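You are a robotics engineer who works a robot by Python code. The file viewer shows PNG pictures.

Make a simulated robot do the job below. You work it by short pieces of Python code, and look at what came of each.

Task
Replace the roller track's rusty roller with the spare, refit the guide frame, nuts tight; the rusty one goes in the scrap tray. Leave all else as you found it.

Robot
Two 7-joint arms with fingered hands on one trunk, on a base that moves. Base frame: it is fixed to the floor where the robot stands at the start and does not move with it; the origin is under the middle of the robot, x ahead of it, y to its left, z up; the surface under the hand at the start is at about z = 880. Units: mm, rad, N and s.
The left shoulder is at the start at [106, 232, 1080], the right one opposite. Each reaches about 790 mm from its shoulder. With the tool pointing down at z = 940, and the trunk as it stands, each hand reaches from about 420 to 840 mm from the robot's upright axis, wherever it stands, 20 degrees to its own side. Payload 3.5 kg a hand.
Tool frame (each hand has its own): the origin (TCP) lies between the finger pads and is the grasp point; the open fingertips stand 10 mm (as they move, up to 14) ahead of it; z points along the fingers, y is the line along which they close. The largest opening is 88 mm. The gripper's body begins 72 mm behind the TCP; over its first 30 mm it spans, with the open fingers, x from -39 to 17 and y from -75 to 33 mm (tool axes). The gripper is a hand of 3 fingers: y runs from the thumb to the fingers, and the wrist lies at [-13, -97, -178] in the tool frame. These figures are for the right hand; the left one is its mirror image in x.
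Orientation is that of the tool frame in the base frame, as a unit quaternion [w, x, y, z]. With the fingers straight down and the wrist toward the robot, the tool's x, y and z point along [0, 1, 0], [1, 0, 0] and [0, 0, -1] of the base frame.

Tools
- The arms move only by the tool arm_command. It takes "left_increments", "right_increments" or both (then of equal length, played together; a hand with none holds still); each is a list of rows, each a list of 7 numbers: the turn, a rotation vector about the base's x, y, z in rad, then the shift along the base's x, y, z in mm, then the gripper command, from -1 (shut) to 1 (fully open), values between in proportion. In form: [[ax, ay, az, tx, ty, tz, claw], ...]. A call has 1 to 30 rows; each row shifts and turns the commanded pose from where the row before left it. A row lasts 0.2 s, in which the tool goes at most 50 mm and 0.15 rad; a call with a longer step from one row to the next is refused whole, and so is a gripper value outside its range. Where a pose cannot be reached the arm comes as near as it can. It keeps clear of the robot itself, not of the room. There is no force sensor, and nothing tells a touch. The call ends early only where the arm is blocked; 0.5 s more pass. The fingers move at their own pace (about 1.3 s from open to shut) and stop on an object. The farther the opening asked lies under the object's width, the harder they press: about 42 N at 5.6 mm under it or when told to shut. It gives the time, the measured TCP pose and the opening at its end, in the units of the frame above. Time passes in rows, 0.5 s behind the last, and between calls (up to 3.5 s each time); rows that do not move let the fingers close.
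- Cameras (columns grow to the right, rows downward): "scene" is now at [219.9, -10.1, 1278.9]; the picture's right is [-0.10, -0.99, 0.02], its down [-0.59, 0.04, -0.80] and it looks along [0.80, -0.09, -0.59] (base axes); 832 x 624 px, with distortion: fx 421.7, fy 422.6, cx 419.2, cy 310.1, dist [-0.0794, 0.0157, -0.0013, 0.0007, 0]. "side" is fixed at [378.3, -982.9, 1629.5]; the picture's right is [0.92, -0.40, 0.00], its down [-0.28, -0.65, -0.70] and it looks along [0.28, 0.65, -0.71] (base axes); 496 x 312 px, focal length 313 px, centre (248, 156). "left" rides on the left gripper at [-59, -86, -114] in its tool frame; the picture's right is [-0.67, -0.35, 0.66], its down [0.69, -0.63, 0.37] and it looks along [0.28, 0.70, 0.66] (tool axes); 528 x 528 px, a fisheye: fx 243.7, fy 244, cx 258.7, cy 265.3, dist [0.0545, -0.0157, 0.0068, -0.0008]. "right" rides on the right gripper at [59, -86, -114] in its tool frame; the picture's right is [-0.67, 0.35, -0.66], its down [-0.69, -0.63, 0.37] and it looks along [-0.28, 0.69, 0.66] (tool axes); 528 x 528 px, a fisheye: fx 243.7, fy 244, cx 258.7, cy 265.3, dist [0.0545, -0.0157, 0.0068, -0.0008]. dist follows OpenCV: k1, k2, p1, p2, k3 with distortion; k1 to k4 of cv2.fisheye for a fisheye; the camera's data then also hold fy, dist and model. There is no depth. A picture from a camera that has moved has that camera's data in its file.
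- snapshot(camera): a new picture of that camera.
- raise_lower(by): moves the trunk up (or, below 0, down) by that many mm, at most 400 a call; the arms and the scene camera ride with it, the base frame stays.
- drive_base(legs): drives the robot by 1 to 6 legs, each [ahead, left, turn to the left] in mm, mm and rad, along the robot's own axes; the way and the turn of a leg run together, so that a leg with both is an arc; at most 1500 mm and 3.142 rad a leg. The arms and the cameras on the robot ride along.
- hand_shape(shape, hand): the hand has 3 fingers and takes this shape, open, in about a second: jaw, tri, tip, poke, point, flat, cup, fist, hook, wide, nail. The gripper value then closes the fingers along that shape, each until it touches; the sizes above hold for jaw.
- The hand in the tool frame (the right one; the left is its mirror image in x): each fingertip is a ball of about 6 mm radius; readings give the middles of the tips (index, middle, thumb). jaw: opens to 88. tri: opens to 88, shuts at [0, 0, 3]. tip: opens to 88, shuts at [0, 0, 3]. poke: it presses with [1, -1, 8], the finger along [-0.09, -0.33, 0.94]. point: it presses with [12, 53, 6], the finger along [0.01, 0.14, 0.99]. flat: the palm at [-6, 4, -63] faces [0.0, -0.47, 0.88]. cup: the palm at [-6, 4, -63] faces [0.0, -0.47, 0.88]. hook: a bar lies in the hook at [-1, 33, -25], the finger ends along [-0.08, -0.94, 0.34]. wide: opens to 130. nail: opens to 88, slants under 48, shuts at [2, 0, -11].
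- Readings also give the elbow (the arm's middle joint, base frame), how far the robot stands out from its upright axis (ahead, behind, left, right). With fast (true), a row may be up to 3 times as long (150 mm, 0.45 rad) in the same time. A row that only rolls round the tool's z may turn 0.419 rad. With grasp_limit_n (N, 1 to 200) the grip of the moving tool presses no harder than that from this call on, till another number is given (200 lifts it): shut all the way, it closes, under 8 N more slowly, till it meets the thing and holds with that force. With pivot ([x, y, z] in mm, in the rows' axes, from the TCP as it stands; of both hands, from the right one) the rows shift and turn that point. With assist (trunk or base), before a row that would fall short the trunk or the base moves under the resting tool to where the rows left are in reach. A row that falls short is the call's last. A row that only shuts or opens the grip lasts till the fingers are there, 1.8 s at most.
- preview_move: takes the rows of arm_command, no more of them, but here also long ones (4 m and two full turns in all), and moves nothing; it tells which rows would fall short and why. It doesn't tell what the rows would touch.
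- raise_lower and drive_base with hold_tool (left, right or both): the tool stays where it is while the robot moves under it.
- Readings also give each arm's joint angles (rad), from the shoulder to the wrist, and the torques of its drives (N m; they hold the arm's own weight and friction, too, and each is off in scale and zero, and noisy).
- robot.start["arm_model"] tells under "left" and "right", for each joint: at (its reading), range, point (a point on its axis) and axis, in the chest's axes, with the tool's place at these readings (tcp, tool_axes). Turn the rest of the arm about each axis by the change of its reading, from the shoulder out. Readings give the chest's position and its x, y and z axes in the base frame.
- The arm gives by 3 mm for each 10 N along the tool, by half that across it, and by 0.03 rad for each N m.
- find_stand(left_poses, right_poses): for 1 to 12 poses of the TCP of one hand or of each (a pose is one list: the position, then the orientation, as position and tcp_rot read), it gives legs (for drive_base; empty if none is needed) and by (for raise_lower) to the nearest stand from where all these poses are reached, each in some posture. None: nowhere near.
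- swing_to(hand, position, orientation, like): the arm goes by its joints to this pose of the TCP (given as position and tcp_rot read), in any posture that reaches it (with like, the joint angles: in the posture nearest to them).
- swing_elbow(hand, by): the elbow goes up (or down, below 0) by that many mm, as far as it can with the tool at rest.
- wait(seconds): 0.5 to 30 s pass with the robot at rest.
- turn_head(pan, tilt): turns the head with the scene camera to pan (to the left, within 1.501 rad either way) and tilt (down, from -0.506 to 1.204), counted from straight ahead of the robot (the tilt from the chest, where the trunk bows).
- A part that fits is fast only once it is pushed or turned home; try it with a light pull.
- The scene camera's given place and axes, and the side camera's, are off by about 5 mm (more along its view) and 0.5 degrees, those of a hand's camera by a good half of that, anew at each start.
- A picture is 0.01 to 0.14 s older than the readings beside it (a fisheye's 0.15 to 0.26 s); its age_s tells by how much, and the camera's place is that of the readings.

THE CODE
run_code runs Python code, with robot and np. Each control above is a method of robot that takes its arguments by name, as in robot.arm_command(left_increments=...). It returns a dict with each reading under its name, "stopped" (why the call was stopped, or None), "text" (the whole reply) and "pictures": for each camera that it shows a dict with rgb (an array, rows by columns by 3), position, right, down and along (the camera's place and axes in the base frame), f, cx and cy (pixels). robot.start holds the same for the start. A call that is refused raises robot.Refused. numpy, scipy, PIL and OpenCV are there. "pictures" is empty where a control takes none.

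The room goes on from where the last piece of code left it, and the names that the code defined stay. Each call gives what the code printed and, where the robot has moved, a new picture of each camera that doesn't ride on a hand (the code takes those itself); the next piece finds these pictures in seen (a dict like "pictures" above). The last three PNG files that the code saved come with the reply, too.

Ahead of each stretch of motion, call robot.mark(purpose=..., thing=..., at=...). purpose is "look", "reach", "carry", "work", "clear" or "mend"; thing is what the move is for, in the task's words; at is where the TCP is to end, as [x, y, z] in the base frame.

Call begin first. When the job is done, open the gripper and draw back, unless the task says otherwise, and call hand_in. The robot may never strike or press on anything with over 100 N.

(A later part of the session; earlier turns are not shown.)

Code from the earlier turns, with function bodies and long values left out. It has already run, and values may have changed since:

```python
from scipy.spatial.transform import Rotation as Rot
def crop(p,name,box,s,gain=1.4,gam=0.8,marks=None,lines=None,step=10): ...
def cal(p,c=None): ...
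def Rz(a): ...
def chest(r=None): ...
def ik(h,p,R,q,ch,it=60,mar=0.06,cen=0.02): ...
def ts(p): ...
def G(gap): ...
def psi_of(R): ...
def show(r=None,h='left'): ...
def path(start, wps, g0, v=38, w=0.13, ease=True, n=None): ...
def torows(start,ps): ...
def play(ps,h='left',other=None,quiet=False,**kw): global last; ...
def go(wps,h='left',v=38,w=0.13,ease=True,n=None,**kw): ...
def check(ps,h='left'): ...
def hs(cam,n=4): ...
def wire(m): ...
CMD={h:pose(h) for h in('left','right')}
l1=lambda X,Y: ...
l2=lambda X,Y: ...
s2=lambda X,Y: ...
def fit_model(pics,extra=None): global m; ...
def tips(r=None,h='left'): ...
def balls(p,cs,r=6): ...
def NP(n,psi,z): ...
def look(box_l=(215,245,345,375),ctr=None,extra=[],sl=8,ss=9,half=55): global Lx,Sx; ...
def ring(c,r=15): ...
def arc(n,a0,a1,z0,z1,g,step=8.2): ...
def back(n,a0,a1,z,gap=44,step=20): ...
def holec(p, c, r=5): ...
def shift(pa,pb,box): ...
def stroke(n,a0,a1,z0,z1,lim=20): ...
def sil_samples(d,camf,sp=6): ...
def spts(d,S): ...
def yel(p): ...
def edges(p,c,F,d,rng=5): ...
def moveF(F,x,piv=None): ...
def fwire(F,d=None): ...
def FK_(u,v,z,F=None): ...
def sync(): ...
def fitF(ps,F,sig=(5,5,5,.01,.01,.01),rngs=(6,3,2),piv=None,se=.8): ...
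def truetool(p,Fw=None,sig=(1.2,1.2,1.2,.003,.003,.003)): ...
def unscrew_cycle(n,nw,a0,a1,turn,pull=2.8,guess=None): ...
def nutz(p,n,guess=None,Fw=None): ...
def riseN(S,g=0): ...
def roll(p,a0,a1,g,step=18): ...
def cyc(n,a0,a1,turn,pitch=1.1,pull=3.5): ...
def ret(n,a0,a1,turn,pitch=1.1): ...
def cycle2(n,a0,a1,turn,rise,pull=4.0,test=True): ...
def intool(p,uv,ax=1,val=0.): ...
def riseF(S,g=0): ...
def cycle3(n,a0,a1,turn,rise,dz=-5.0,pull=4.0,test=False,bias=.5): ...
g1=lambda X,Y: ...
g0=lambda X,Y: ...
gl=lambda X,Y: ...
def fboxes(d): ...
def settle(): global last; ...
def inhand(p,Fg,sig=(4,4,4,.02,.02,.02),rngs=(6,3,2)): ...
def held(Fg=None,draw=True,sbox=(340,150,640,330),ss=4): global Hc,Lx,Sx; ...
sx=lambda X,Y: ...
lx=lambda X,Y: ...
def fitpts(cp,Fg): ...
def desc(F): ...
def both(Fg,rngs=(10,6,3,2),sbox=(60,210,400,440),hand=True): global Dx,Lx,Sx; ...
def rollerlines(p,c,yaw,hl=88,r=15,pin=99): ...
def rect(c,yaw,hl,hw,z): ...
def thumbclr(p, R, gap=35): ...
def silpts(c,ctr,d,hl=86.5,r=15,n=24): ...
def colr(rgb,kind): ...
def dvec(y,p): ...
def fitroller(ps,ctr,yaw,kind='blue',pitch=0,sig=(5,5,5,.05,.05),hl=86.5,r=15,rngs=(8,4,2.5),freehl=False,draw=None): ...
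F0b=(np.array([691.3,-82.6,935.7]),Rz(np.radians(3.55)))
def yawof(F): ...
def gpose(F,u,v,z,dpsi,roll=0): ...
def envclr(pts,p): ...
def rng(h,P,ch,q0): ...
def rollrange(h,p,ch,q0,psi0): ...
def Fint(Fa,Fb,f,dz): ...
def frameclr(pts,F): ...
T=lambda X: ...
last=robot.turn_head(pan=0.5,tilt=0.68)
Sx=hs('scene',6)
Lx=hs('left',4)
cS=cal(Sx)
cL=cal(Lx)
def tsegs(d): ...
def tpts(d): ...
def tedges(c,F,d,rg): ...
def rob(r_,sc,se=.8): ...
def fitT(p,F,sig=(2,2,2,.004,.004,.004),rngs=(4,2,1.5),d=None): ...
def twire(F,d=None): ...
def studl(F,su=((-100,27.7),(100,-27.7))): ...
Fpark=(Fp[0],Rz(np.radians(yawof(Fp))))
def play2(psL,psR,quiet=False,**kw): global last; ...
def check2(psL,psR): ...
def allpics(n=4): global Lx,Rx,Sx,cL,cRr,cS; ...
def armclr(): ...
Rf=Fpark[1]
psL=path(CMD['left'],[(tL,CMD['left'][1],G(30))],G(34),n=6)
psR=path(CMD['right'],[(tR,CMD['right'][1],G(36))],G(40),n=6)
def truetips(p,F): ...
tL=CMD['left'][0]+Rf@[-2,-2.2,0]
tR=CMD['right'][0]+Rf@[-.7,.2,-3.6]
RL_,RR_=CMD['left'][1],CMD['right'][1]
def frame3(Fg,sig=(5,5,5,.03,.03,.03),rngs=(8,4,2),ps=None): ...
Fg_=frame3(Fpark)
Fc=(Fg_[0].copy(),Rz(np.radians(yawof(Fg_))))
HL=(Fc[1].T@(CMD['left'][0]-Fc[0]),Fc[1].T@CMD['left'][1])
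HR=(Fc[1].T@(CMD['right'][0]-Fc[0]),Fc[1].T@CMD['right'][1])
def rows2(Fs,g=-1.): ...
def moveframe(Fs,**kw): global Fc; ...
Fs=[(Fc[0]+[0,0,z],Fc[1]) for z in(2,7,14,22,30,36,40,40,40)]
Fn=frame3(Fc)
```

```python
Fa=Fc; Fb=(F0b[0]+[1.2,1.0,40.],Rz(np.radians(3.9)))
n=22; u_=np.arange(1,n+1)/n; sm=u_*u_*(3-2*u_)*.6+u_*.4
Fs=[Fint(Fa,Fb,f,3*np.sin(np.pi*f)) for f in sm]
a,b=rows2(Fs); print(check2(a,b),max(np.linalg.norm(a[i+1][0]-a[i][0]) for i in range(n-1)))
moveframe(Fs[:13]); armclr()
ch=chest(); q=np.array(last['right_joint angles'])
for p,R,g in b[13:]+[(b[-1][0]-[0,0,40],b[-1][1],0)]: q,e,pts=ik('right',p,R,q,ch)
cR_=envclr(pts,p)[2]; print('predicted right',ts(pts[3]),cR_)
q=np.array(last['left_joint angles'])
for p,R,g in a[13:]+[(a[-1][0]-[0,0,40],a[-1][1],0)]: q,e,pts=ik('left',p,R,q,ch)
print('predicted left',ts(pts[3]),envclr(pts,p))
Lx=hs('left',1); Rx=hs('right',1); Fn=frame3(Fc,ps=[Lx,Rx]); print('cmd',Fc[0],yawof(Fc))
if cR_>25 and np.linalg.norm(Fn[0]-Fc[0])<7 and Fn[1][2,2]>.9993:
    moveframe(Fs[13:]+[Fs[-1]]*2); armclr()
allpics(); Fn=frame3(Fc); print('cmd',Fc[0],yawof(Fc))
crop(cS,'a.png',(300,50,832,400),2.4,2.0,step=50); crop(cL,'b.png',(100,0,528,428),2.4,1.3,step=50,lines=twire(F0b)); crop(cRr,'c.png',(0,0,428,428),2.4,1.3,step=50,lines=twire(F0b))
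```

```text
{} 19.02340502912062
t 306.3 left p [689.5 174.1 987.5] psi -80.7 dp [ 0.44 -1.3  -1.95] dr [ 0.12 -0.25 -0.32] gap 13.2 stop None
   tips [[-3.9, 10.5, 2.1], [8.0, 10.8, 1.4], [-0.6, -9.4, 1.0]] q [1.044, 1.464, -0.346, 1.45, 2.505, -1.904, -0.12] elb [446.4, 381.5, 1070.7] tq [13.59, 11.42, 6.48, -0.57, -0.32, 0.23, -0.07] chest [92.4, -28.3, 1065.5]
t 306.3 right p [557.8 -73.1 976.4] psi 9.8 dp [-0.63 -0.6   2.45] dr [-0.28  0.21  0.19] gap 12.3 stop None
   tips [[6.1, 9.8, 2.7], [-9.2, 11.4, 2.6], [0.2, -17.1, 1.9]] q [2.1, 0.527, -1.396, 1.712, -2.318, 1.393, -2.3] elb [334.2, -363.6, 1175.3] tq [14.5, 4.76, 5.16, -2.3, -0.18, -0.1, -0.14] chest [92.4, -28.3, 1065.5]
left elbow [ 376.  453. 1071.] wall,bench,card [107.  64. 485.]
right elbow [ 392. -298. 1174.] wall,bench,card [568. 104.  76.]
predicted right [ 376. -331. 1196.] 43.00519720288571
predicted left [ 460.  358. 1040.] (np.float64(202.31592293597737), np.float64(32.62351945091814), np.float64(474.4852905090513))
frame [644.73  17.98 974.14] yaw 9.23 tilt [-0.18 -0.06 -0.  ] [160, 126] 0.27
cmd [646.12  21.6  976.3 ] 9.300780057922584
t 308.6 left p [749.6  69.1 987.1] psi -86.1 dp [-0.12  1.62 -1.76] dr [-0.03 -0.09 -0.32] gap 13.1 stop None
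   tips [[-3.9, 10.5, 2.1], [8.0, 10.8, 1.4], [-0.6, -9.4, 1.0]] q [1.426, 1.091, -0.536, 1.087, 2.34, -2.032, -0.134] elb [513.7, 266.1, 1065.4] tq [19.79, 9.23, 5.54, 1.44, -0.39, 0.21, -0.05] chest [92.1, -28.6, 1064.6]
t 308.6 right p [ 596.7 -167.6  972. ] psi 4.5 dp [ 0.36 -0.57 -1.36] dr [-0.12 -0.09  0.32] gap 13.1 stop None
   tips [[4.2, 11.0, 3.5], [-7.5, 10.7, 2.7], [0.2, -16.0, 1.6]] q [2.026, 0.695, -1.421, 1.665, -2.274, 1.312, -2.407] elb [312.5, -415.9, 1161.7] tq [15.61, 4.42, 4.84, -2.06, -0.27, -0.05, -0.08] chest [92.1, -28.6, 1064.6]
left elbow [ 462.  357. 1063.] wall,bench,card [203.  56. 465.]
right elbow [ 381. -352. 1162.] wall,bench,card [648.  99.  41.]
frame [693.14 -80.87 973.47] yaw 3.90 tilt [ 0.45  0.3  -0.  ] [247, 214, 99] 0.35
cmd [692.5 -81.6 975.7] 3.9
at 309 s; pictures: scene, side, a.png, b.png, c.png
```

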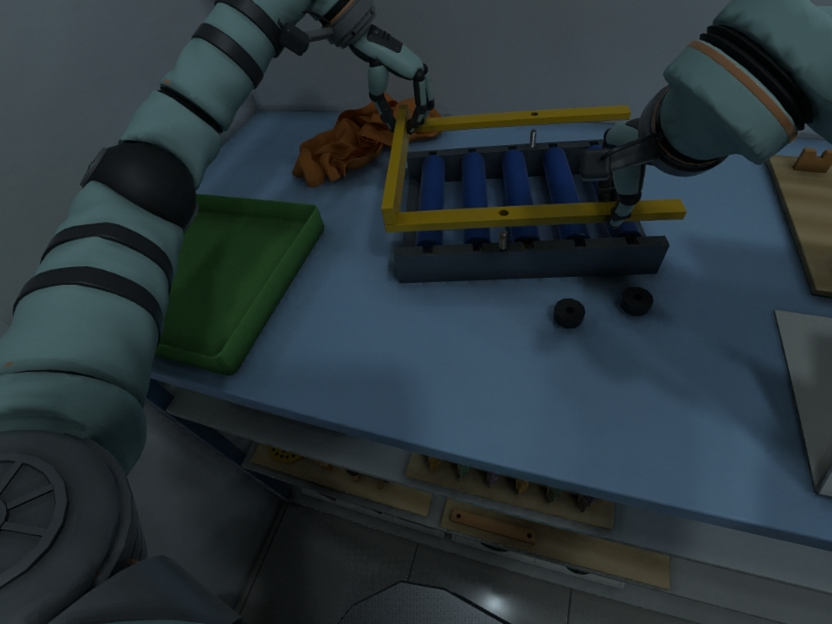

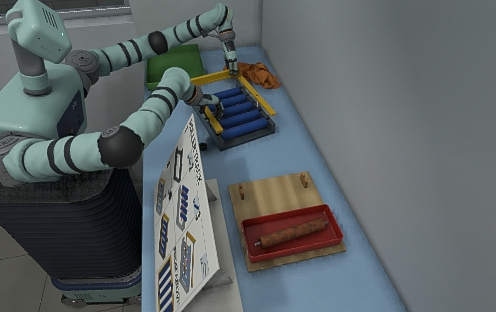

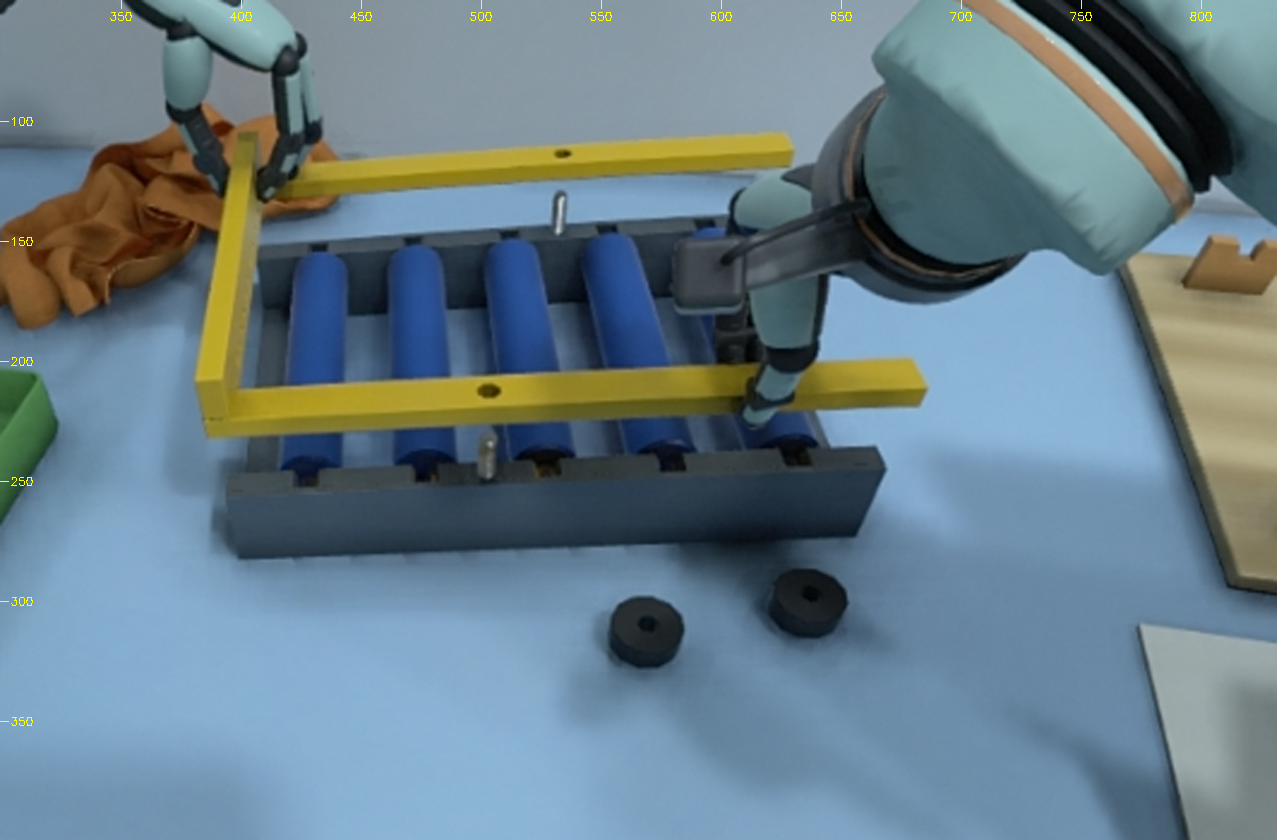

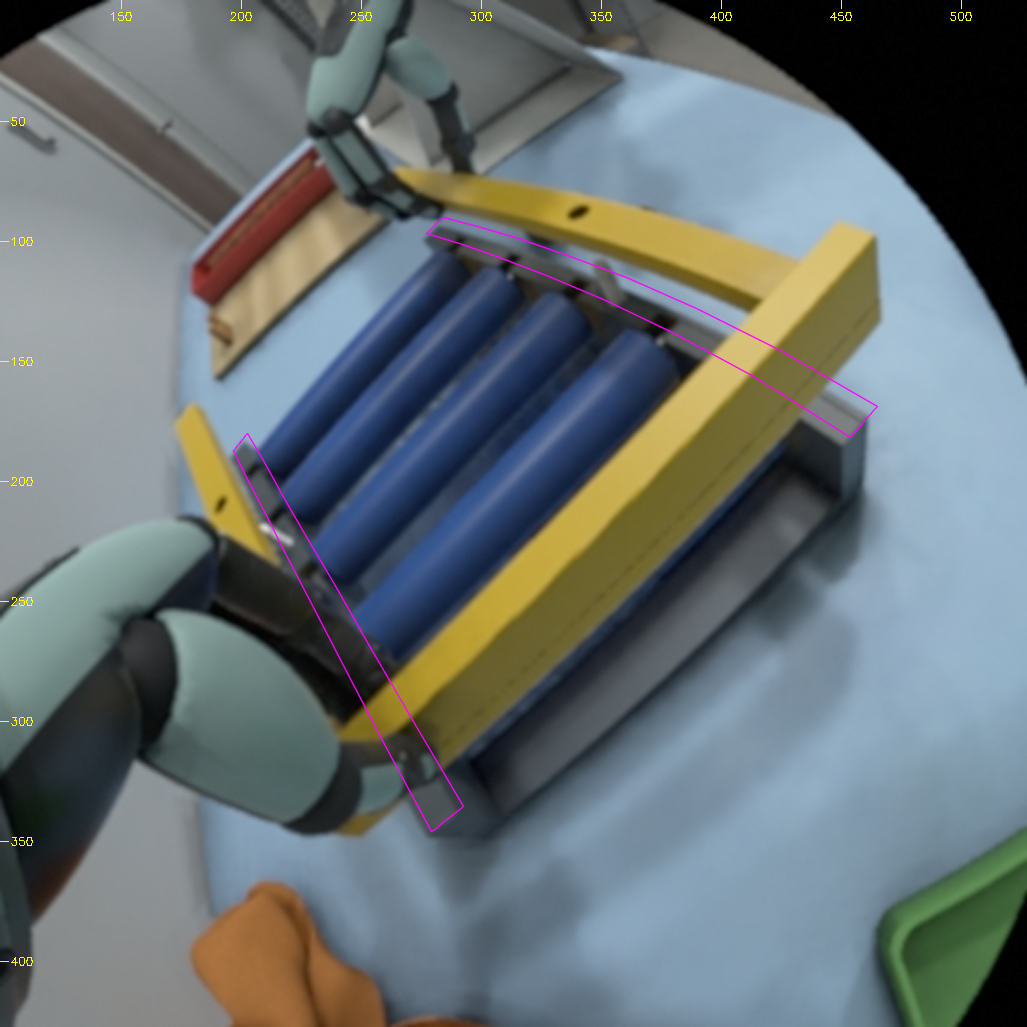

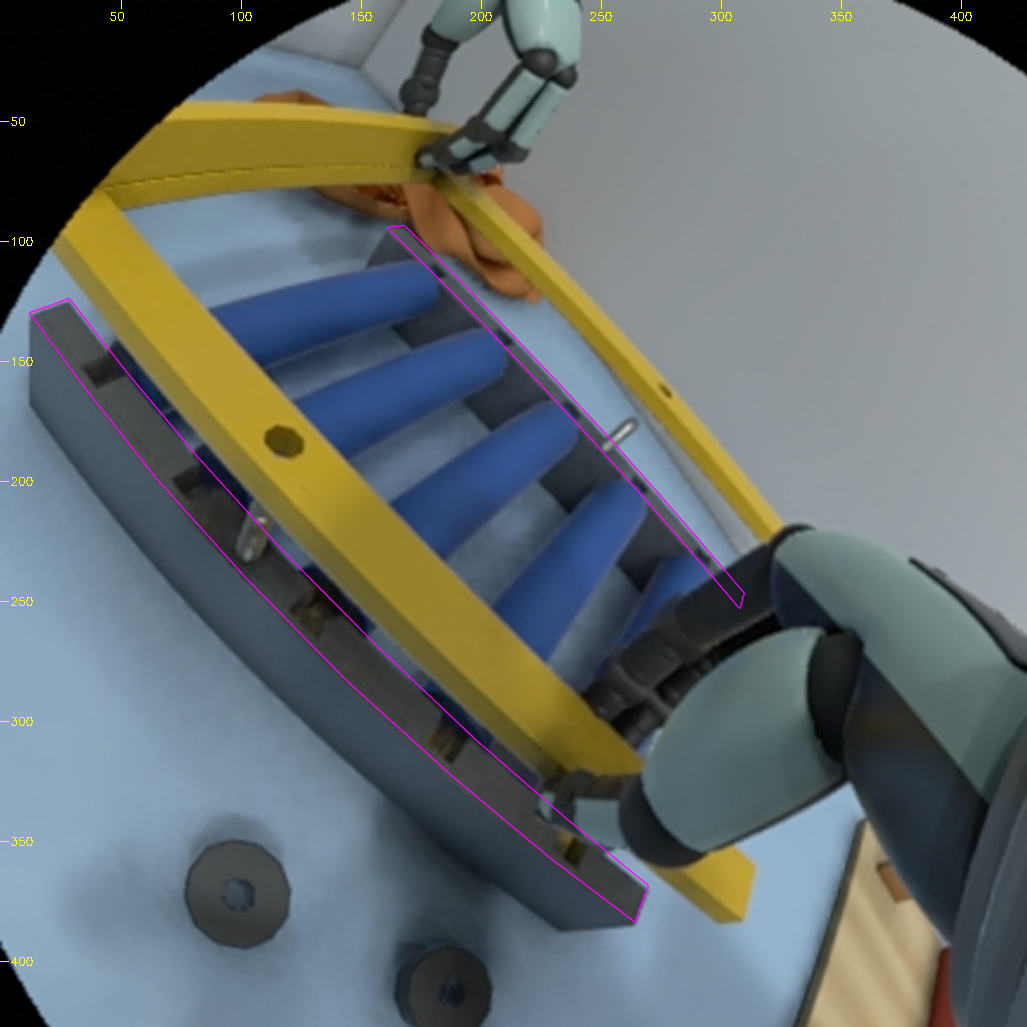

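```python
def ontrack(p,sig=(2.5,2.5,2.5,.005,.005,.005)):
    F,i=fitT(p,F0b,sig=sig,rngs=(6,4,2,1.5)); Rr=F0b[1]@F[1].T; q=dict(p)
    q['position']=F0b[0]+Rr@(np.array(p['position'])-F[0])
    for k in('right','down','along'): q[k]=Rr@np.array(p[k])
    if p.get('tool'): q['tool']=(F0b[0]+Rr@(p['tool'][0]-F[0]),Rr@p['tool'][1])
    return q,i
def relF(F): 
    return [(F0b[1].T@(FK_(u,v,-10,F)-FK_(u,v,-10,F0b))).round(2) for u,v in((-99.6,27.7),(99.6,-27.7))],(Rot.from_matrix(F0b[1].T@F[1]).as_rotvec()*57.3).round(2)
def measure(Fg,draw=True):
    global Q3
    Q3=[]
    for p in(Sx,Lx,Rx):
        q,i=ontrack(p); Q3.append(q); F,j=fitF([q],Fg,sig=(4,4,4,.02,.02,.02),rngs=(6,3,2)); print(p['cam'],'track',i['n'],round(i['med'],2),'frame',j['n'],round(j['med'],2),relF(F))
    F,j=fitF(Q3,Fg,sig=(4,4,4,.02,.02,.02),rngs=(6,3,2)); print('all',round(j['med'],2),relF(F))
    F2,j=fitF([Q3[0],Q3[2]],Fg,sig=(4,4,4,.02,.02,.02),rngs=(6,3,2)); print('scene+right',round(j['med'],2),relF(F2))
    if draw:
        hl=[ring(FK_(u,v,0,F),4.3) for u,v in((-99.6,27.7),(99.6,-27.7))]; sl=[[FK_(u,v,-10,F0b),FK_(u,v,F[0][2]-935.7,F0b)] for u,v in((-99.6,27.7),(99.6,-27.7))]
        crop(cal(Q3[0]),'a.png',(460,95,580,265),7,2.2,step=20,lines=hl+sl)
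        crop(cal(Q3[2]),'b.png',(60,130,310,260),5.5,1.5,step=20,lines=hl+sl+twire(F0b))
        crop(cal(Q3[1]),'c.png',(160,60,400,250),5,1.4,step=20,lines=hl+sl+twire(F0b))
    return F
Fr=measure(Fn)
```

```text
scene track 95 0.14 frame [248] 0.17 ([array([-1.23,  0.43, 39.31]), array([-0.99,  1.31, 37.8 ])], array([0.38, 0.33, 0.25]))
left track 63 0.2 frame [218] 0.31 ([array([-2.6 ,  0.36, 40.65]), array([-2.22,  1.78, 39.38])], array([-0.1 ,  0.39,  0.41]))
right track 96 0.17 frame [181] 0.17 ([array([-2.33,  2.51, 40.66]), array([-2.35,  2.47, 39.53])], array([-0.13,  0.36, -0.01]))
all 0.3 ([array([-2.39,  0.75, 40.56]), array([-2.15,  1.67, 38.88])], array([0.21, 0.42, 0.26]))
scene+right 0.23 ([array([-1.94,  0.2 , 40.07]), array([-1.58,  1.52, 38.58])], array([0.43, 0.31, 0.38]))
at 309 s; pictures: a.png, b.png, c.png
```

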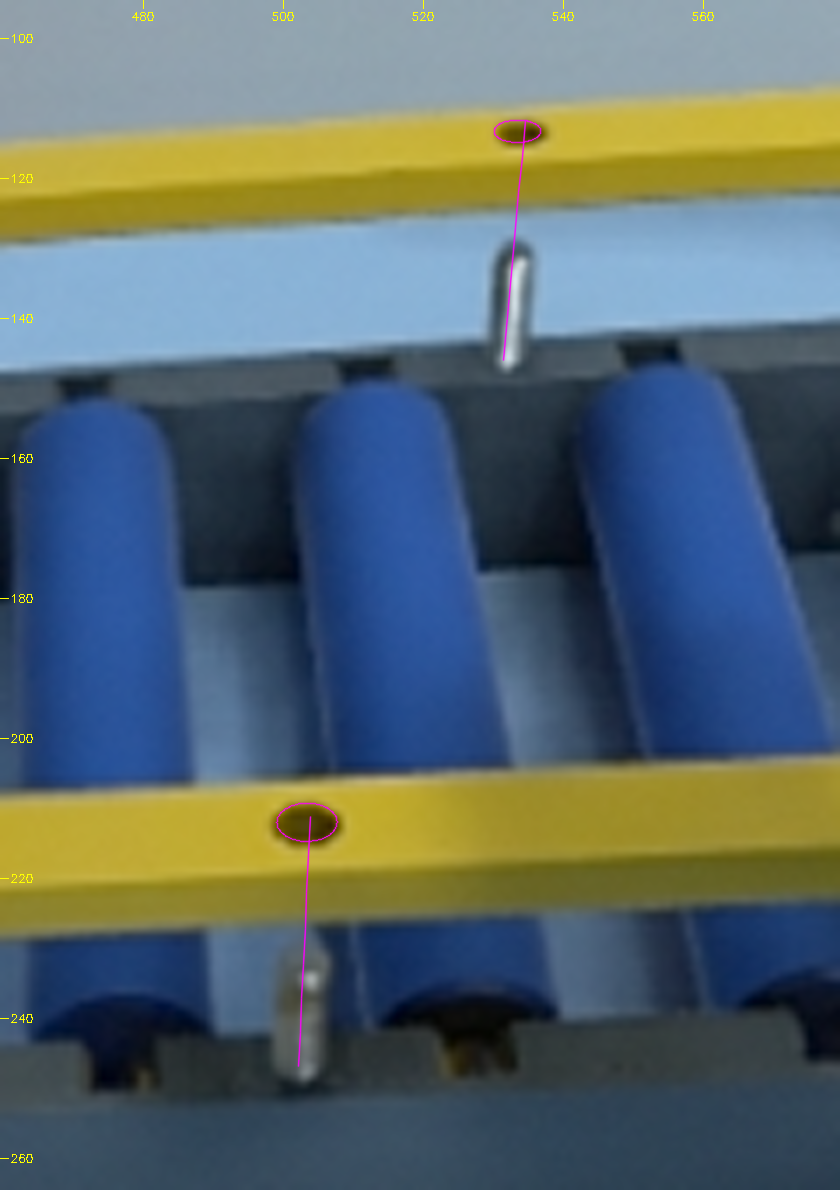

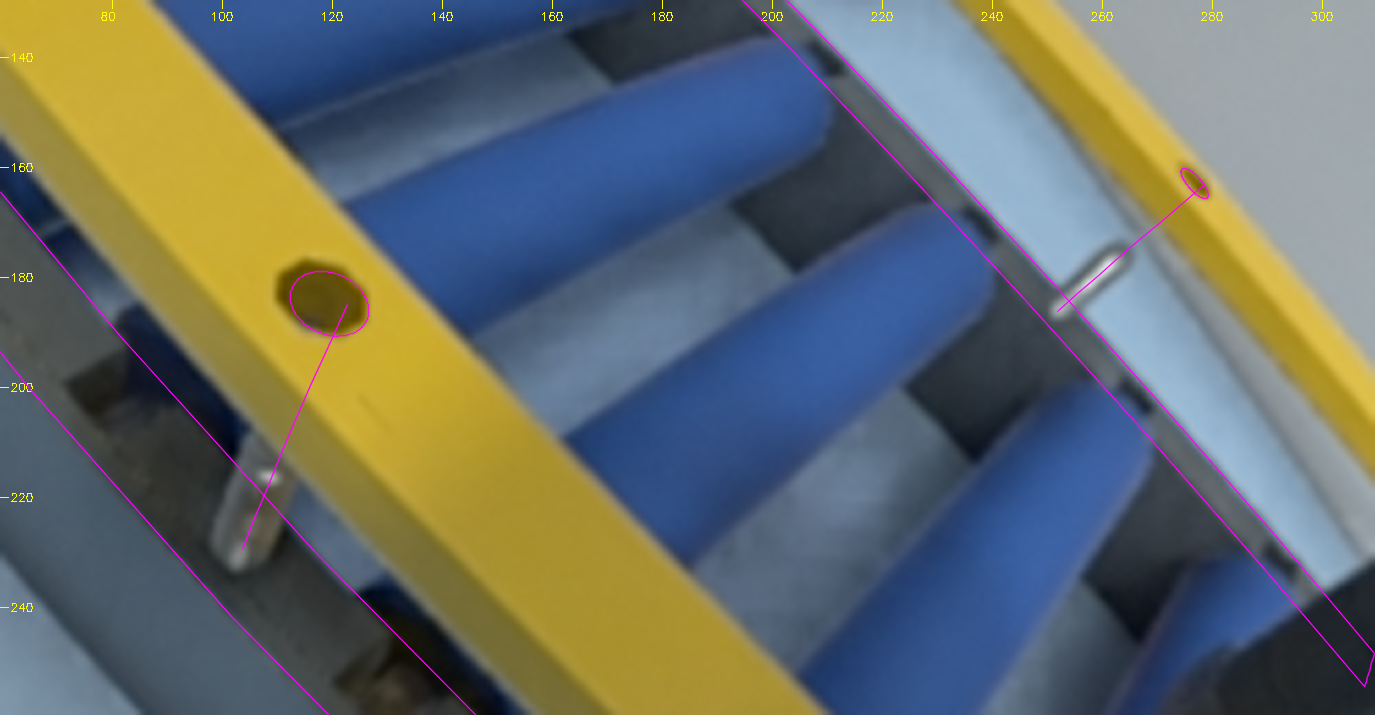

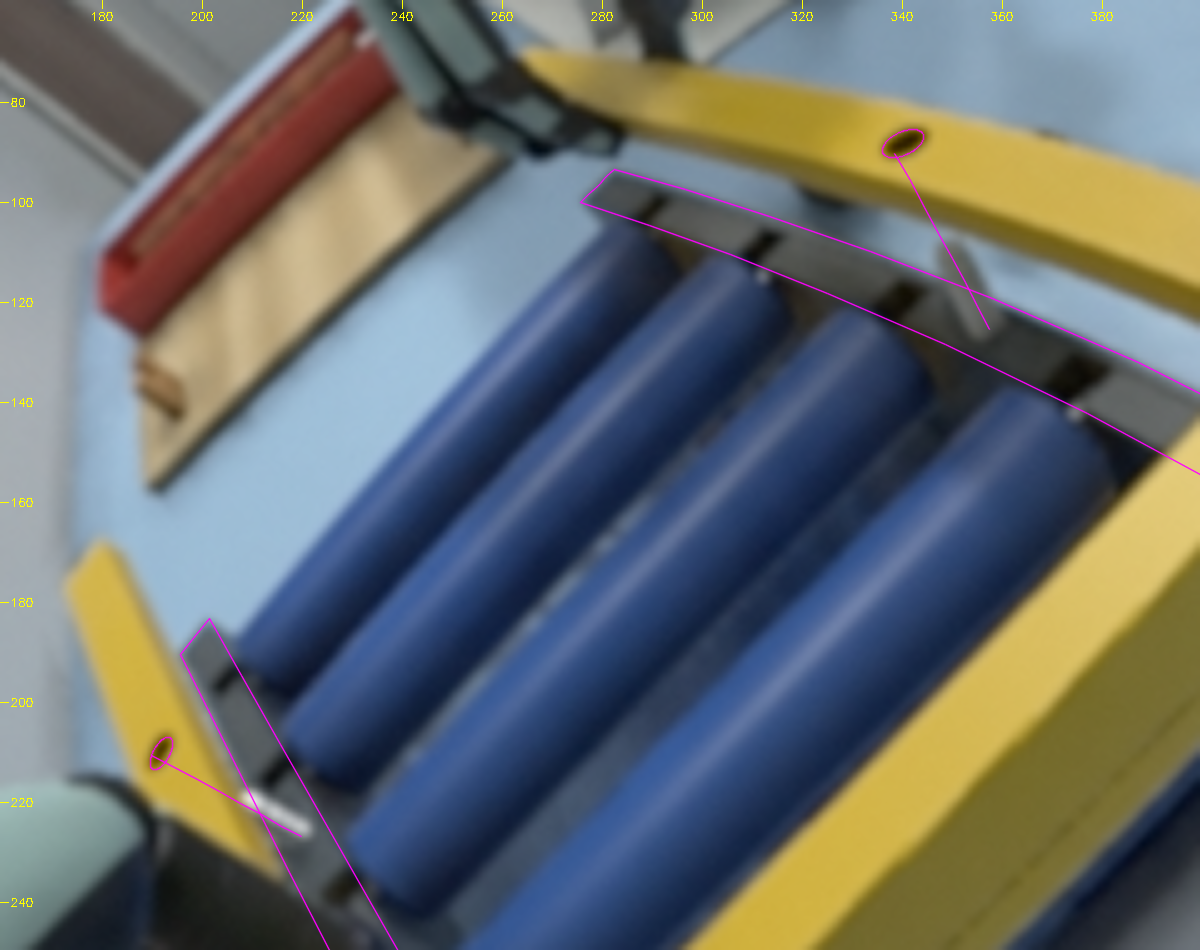

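```python
def corr(du,dv,dz,dyaw=0,fs=(.4,.8,1,1,1),fz=None):
    d=F0b[1]@[du,dv,0]; fz=fz or fs
    return [(Fc[0]+d*f+[0,0,dz*g],Rz(np.radians(dyaw*f))@Fc[1]) for f,g in zip(fs,fz)]
moveframe(corr(2.2,-1.2,-13,-.2)); allpics(); armclr()
Fr=measure((Fr[0]+F0b[1]@[2.2,-1.2,-13],Fr[1]))
```

```text
t 309.7 left p [751.4  66.8 975.5] psi -86.1 dp [-1.11  0.58 -0.36] dr [-0.03 -0.09 -0.12] gap 12.8 stop None
   tips [[-4.2, 10.9, 3.4], [9.3, 12.1, 1.9], [0.7, -6.9, 0.7]] q [1.405, 1.079, -0.531, 1.082, 2.316, -2.007, -0.161] elb [515.4, 267.5, 1060.2] tq [20.01, 9.85, 5.76, 0.39, -0.74, -0.23, -0.12] chest [92.1, -28.6, 1064.6]
t 309.7 right p [ 599.3 -169.2  961.3] psi 4.1 dp [ 0.99 -1.44  0.94] dr [ 0.06 -0.08  0.12] gap 13.5 stop None
   tips [[4.2, 11.0, 3.5], [-7.5, 10.7, 2.7], [0.2, -16.0, 1.6]] q [2.009, 0.686, -1.431, 1.66, -2.293, 1.302, -2.388] elb [313.6, -413.7, 1156.7] tq [14.75, 5.23, 4.26, -2.24, -0.22, 0.13, -0.15] chest [92.1, -28.6, 1064.6]
left elbow [ 462.  356. 1056.] wall,bench,card [204.  49. 468.]
right elbow [ 383. -351. 1156.] wall,bench,card [648.  88.  36.]
scene track 99 0.17 frame [259] 0.16 ([array([ 1.07, -0.82, 28.46]), array([ 1.46,  0.67, 25.95])], array([0.36, 0.62, 0.43]))
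left track 34 0.14 frame [219] 0.32 ([array([-0.3 , -1.34, 28.37]), array([ 0.14,  0.3 , 26.43])], array([-0.13,  0.59,  0.47]))
right track 80 0.19 frame [179] 0.19 ([array([ 0.51,  0.86, 28.67]), array([ 0.49,  0.84, 26.56])], array([-0.09,  0.63, -0.01]))
all 0.26 ([array([ 0.31, -0.54, 28.95]), array([ 0.57,  0.46, 26.39])], array([0.21, 0.68, 0.28]))
scene+right 0.22 ([array([ 0.56, -0.67, 28.7 ]), array([ 0.87,  0.48, 26.32])], array([0.29, 0.6 , 0.33]))
at 310 s; pictures: scene, side, a.png, b.png, c.png
```

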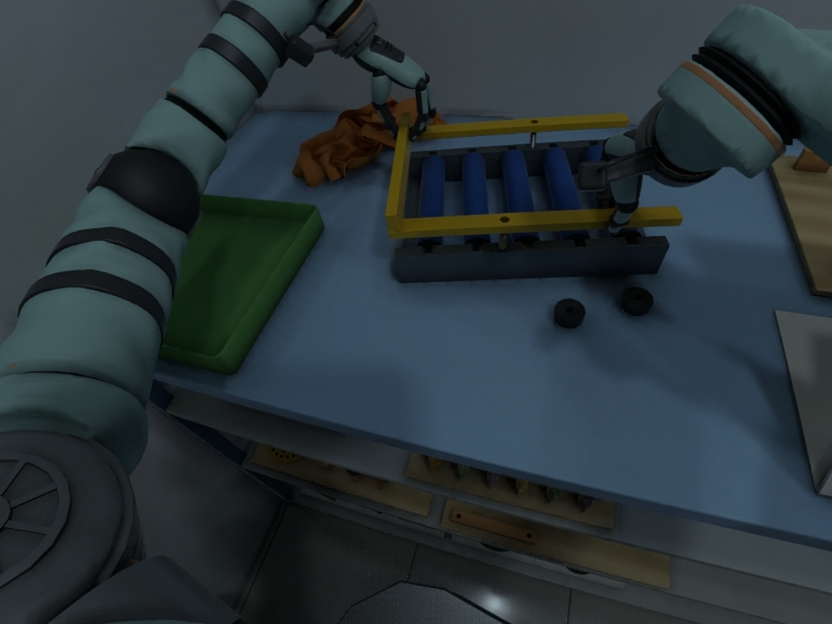

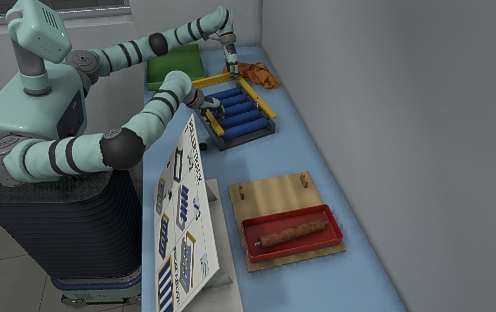

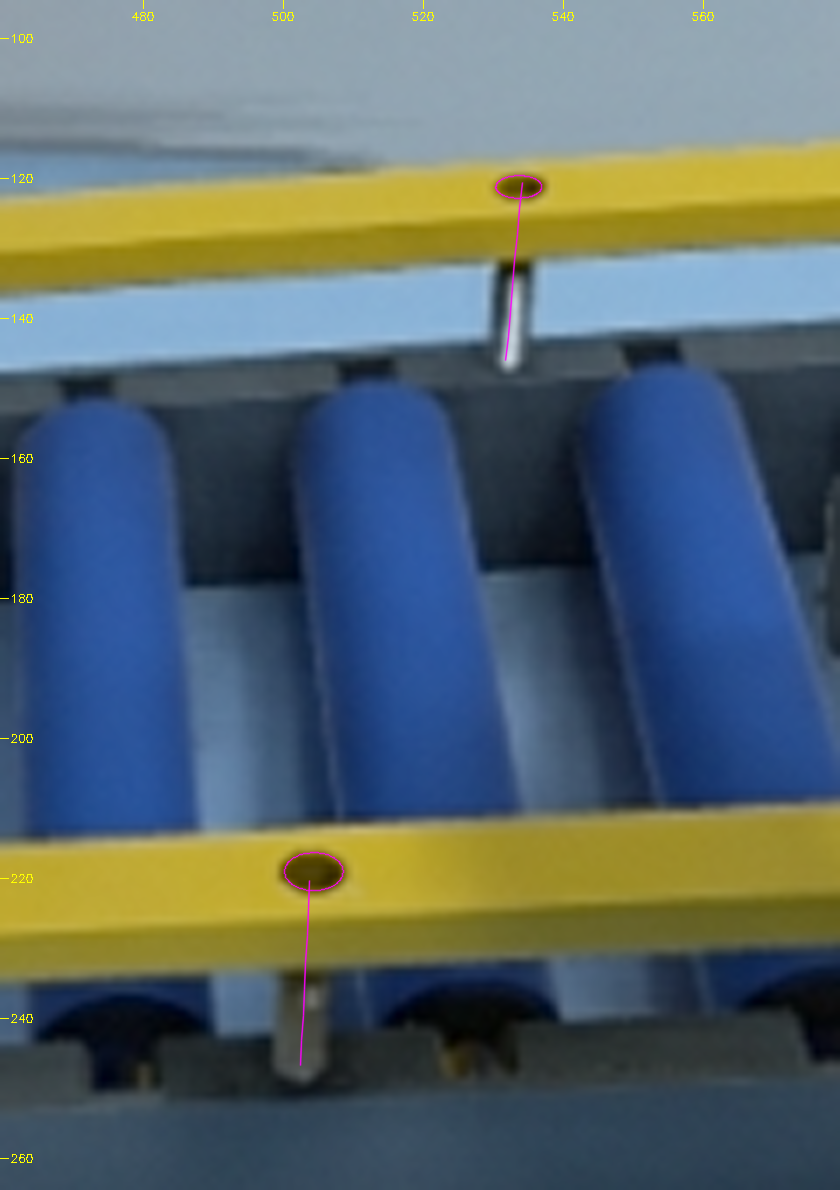

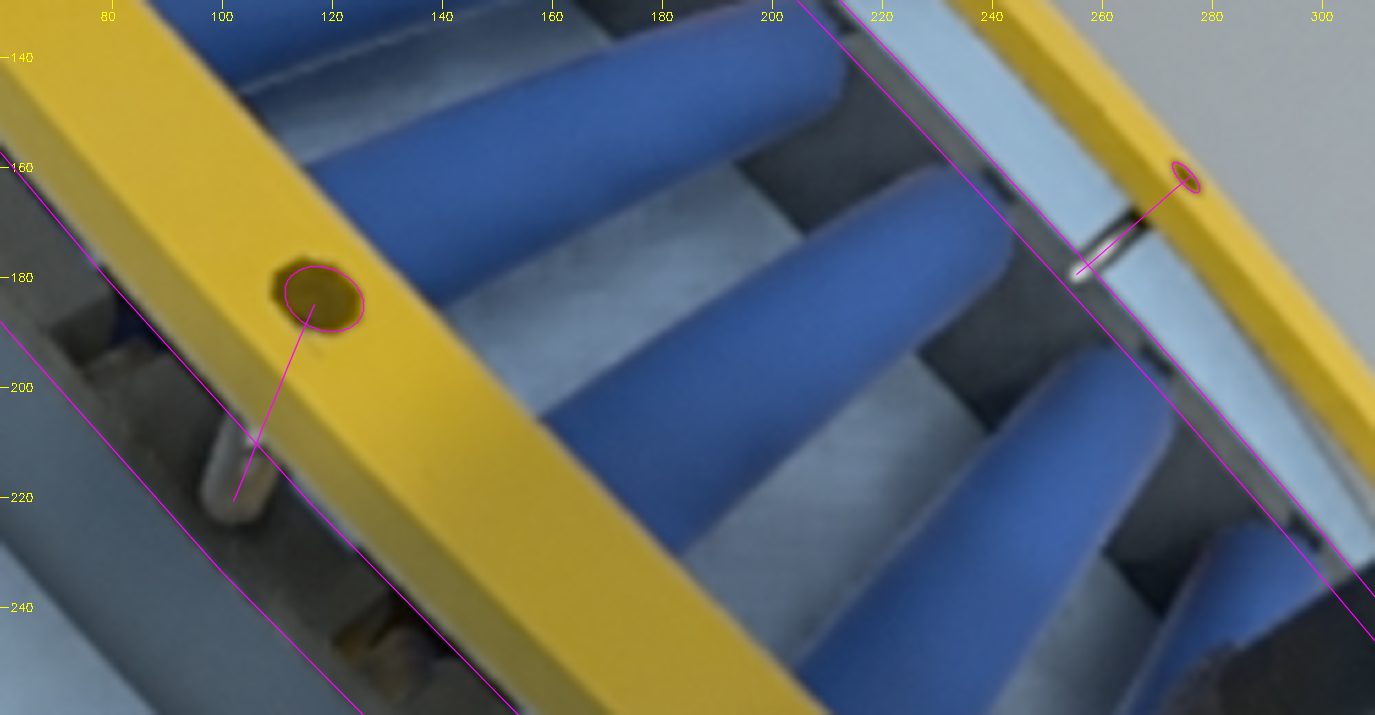

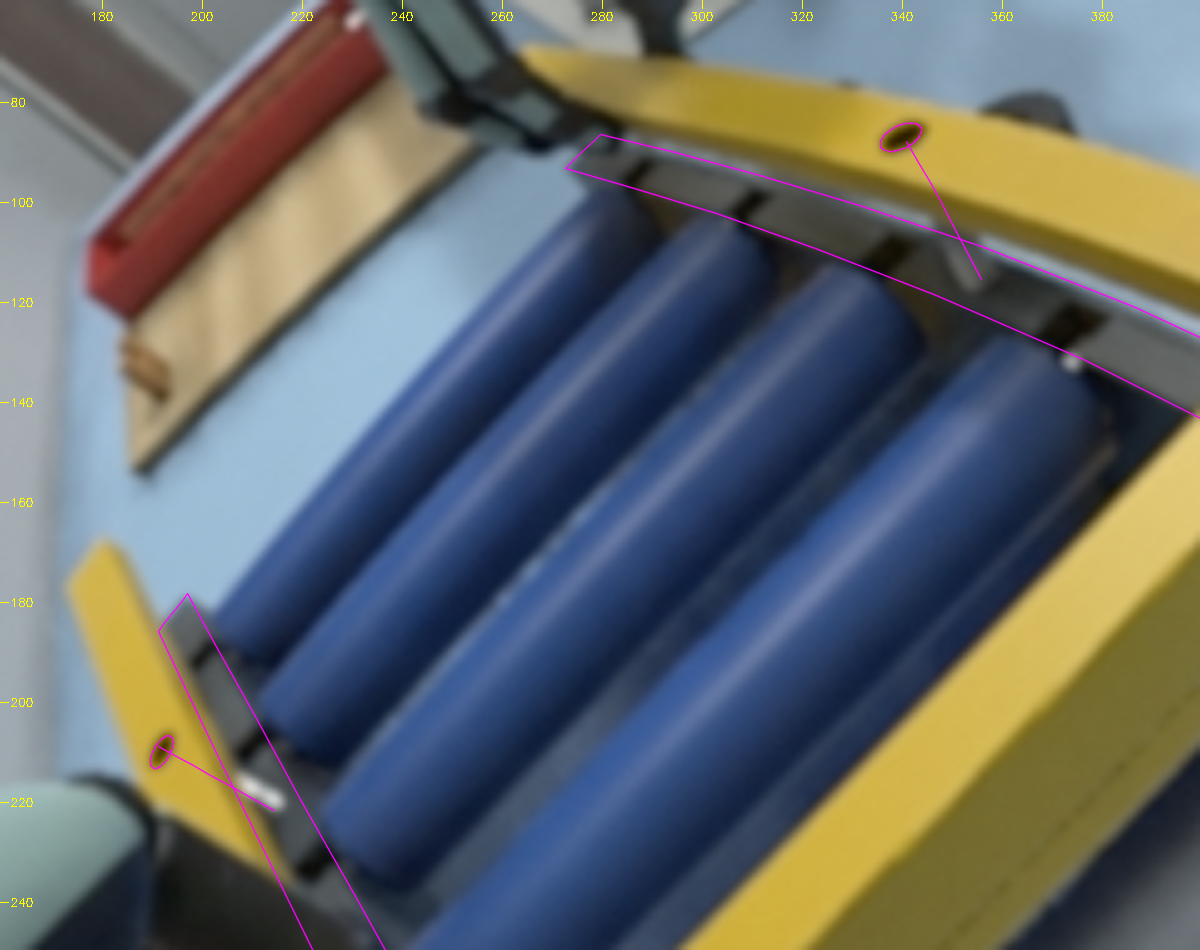

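```python
moveframe(corr(-.3,0,-15,0,fs=(.15,.35,.55,.78,1,1,1))); allpics(3)
Fr=measure((Fr[0]+[0,0,-15],Fr[1]),draw=False)
crop(cS,'a.png',(370,80,720,290),3.6,2.2,step=50); crop(cRr,'c.png',(0,0,428,428),2.4,1.3,step=50)
```

```text
t 311.2 left p [753.1  66.8 959.1] psi -86.0 dp [ 0.89  0.6  -1.76] dr [-0.03 -0.21 -0.01] gap 12.8 stop None
   tips [[-4.2, 10.9, 3.4], [9.3, 12.1, 1.9], [0.7, -6.9, 0.7]] q [1.363, 1.068, -0.522, 1.096, 2.281, -1.969, -0.188] elb [515.9, 267.6, 1050.8] tq [20.44, 8.59, 5.74, 1.14, -0.07, 0.35, -0.06] chest [91.1, -28.9, 1067.4]
t 311.2 right p [ 597.6 -166.5  945.3] psi 4.0 dp [-0.42  1.27 -0.06] dr [ 0.06 -0.08 -0.04] gap 12.8 stop None
   tips [[4.2, 11.0, 3.5], [-7.5, 10.7, 2.7], [-1.3, -16.5, 1.8]] q [1.958, 0.672, -1.422, 1.672, -2.351, 1.306, -2.368] elb [312.0, -415.3, 1144.7] tq [16.1, 4.42, 5.03, -1.73, -0.23, -0.18, -0.03] chest [91.1, -28.9, 1067.4]
scene track 44 0.15 frame [254] 0.14 ([array([ 0.67, -0.25, 12.55]), array([ 0.63, -0.31,  9.43])], array([ 0.59,  0.73, -0.02]))
left track 18 0.28 frame [193] 0.24 ([array([-0.74, -1.08, 13.44]), array([-0.72, -0.94, 11.01])], array([-0.  ,  0.7 ,  0.04]))
right track 39 0.09 frame [169] 0.24 ([array([ 0.31,  0.83, 12.94]), array([-0.09, -0.52, 10.2 ])], array([ 0.14,  0.75, -0.39]))
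all 0.26 ([array([-0.27, -0.45, 13.5 ]), array([-0.39, -0.8 , 10.15])], array([ 0.41,  0.85, -0.11]))
scene+right 0.19 ([array([ 0.48, -0.16, 12.74]), array([ 0.36, -0.5 ,  9.72])], array([ 0.48,  0.73, -0.1 ]))
at 311 s; pictures: scene, side, a.png, c.png
```

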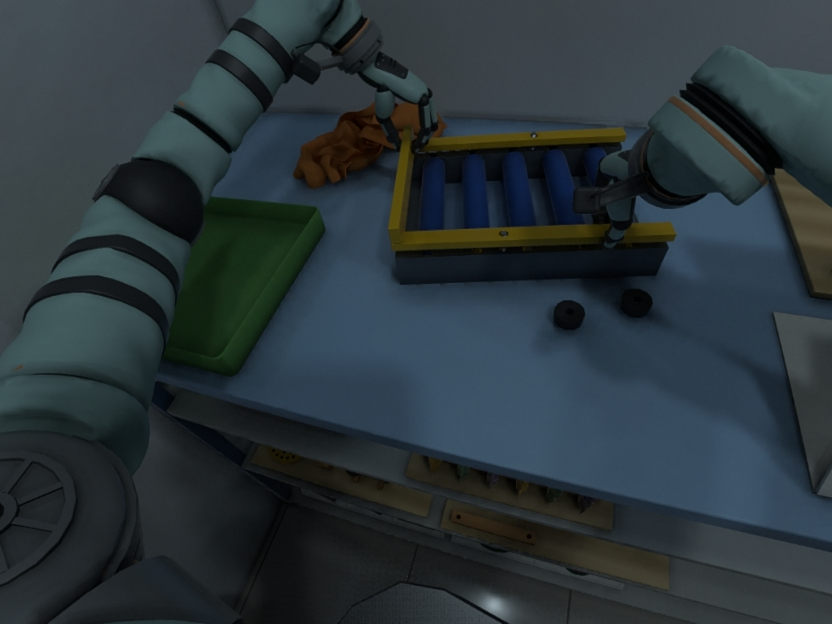

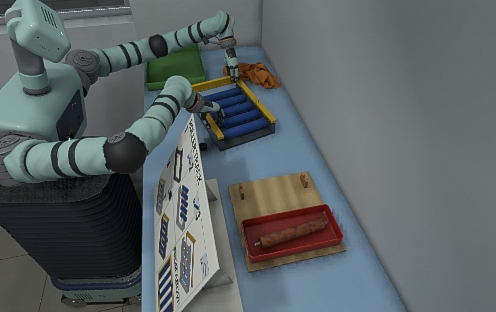

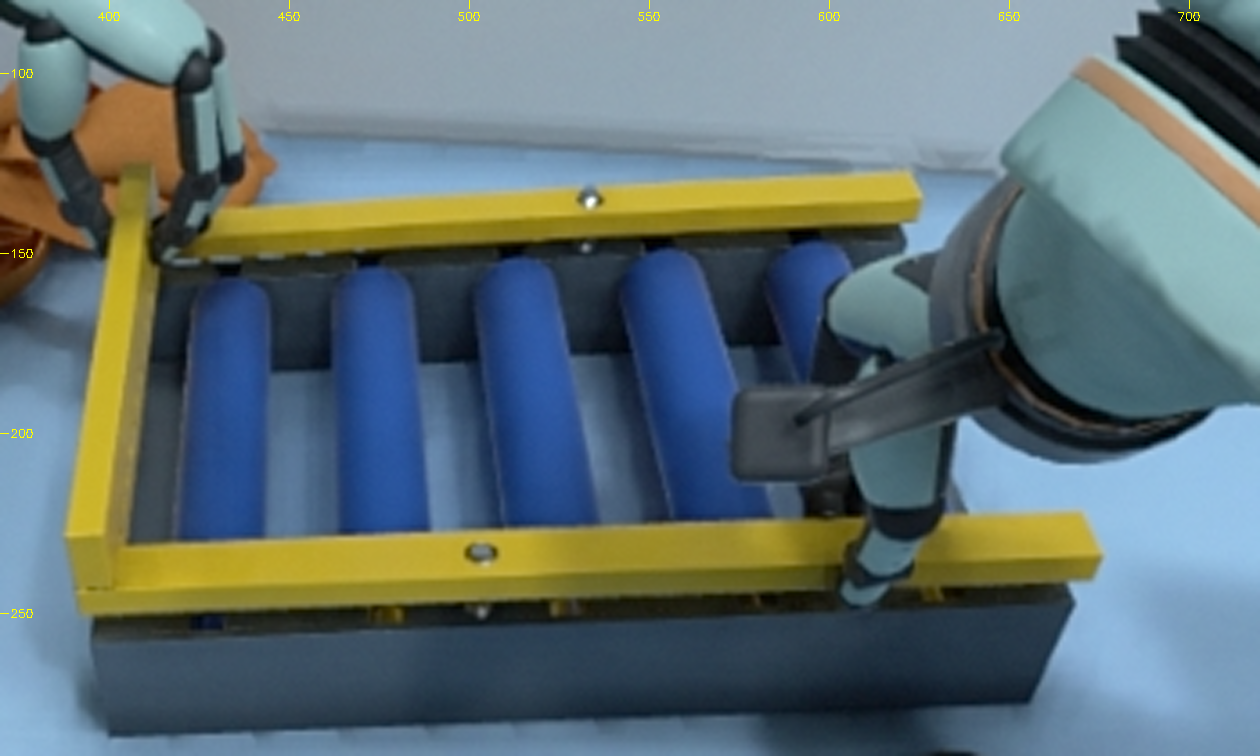

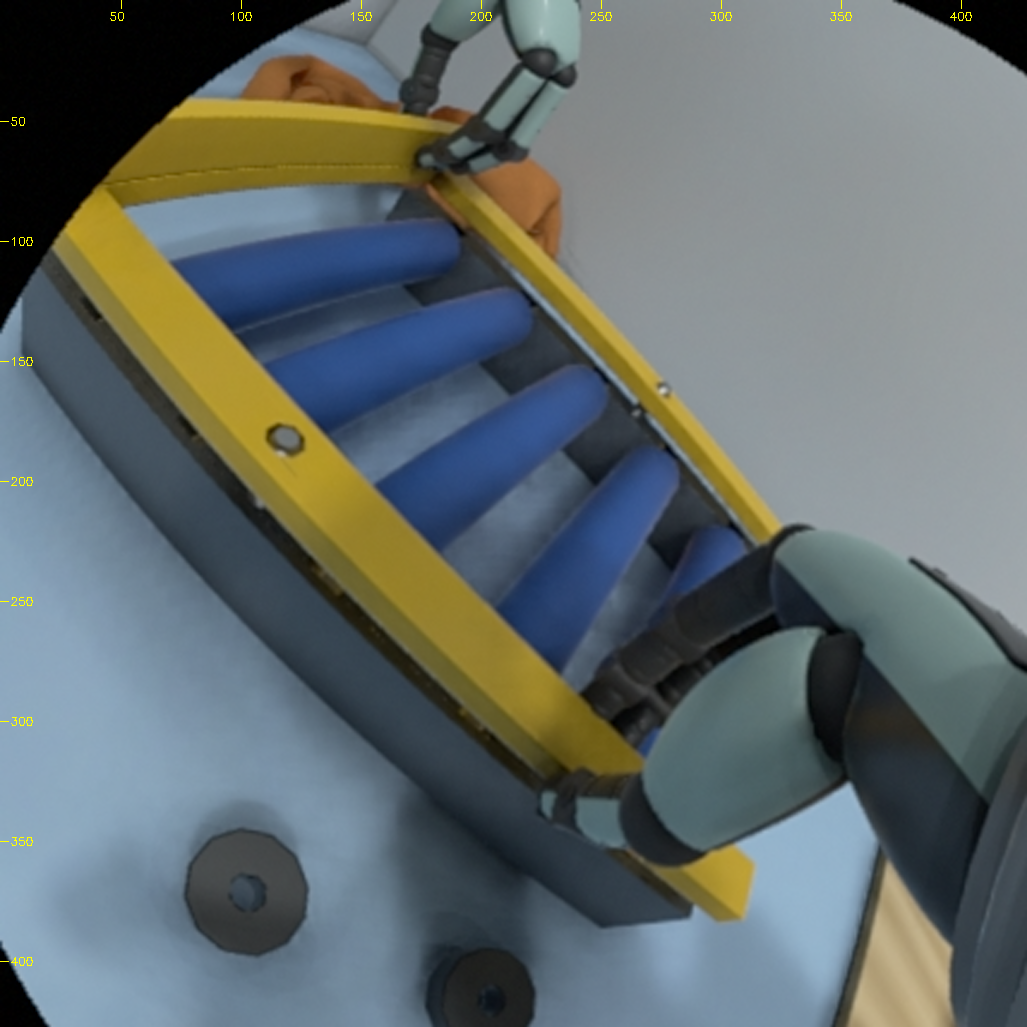

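```python
moveframe(corr(0,0,-11.5,0,fs=(.25,.55,.8,1,1,1))); allpics(3); armclr()
Fr=measure((Fr[0]+[0,0,-11.5],F0b[1]),draw=False)
crop(cS,'a.png',(370,80,720,290),3.6,2.2,step=50); crop(cRr,'c.png',(0,0,428,528),2.4,1.3,step=50)
```

```text
t 312.5 left p [753.2  65.8 948. ] psi -86.0 dp [ 0.99 -0.4  -1.36] dr [-0.03 -0.1  -0.  ] gap 12.8 stop None
   tips [[-4.2, 10.9, 3.4], [9.3, 12.1, 1.9], [0.7, -6.9, 0.7]] q [1.339, 1.061, -0.515, 1.103, 2.262, -1.944, -0.206] elb [514.8, 271.6, 1042.3] tq [20.71, 9.43, 6.05, 1.51, -0.15, 0.3, -0.05] chest [91.1, -28.8, 1067.4]
t 312.5 right p [ 598.4 -167.6  933.6] psi 4.0 dp [ 0.38  0.17 -0.26] dr [ 0.06 -0.08 -0.04] gap 12.7 stop None
   tips [[4.2, 11.0, 3.5], [-7.5, 10.7, 2.7], [-1.3, -16.5, 1.8]] q [1.939, 0.668, -1.431, 1.674, -2.372, 1.292, -2.351] elb [314.2, -420.9, 1140.4] tq [15.93, 4.85, 4.97, -1.63, -0.18, -0.05, -0.12] chest [91.1, -28.8, 1067.4]
left elbow [ 459.  357. 1043.] wall,bench,card [203.  36. 472.]
right elbow [ 387. -353. 1138.] wall,bench,card [649.  61.  23.]
scene track 27 0.12 frame [260] 0.14 ([array([ 1.23, -1.06,  0.3 ]), array([ 1.16, -1.29, -0.35])], array([ 0.14,  0.15, -0.07]))
left track 17 0.26 frame [210] 0.31 ([array([-0.31, -1.71,  0.13]), array([-0.28, -1.62,  0.01])], array([-0.31,  0.12,  0.03]))
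right track 24 0.09 frame [181] 0.1 ([array([0.05, 0.85, 1.54]), array([-0.26, -0.25,  0.97])], array([-0.22,  0.22, -0.32]))
all 0.24 ([array([ 0.41, -0.8 ,  1.06]), array([ 0.29, -1.22,  0.33])], array([ 0.05,  0.2 , -0.12]))
scene+right 0.18 ([array([ 0.23, -1.21,  1.3 ]), array([ 0.26, -1.09,  0.42])], array([0.25, 0.18, 0.03]))
at 313 s; pictures: scene, side, a.png, c.png
```

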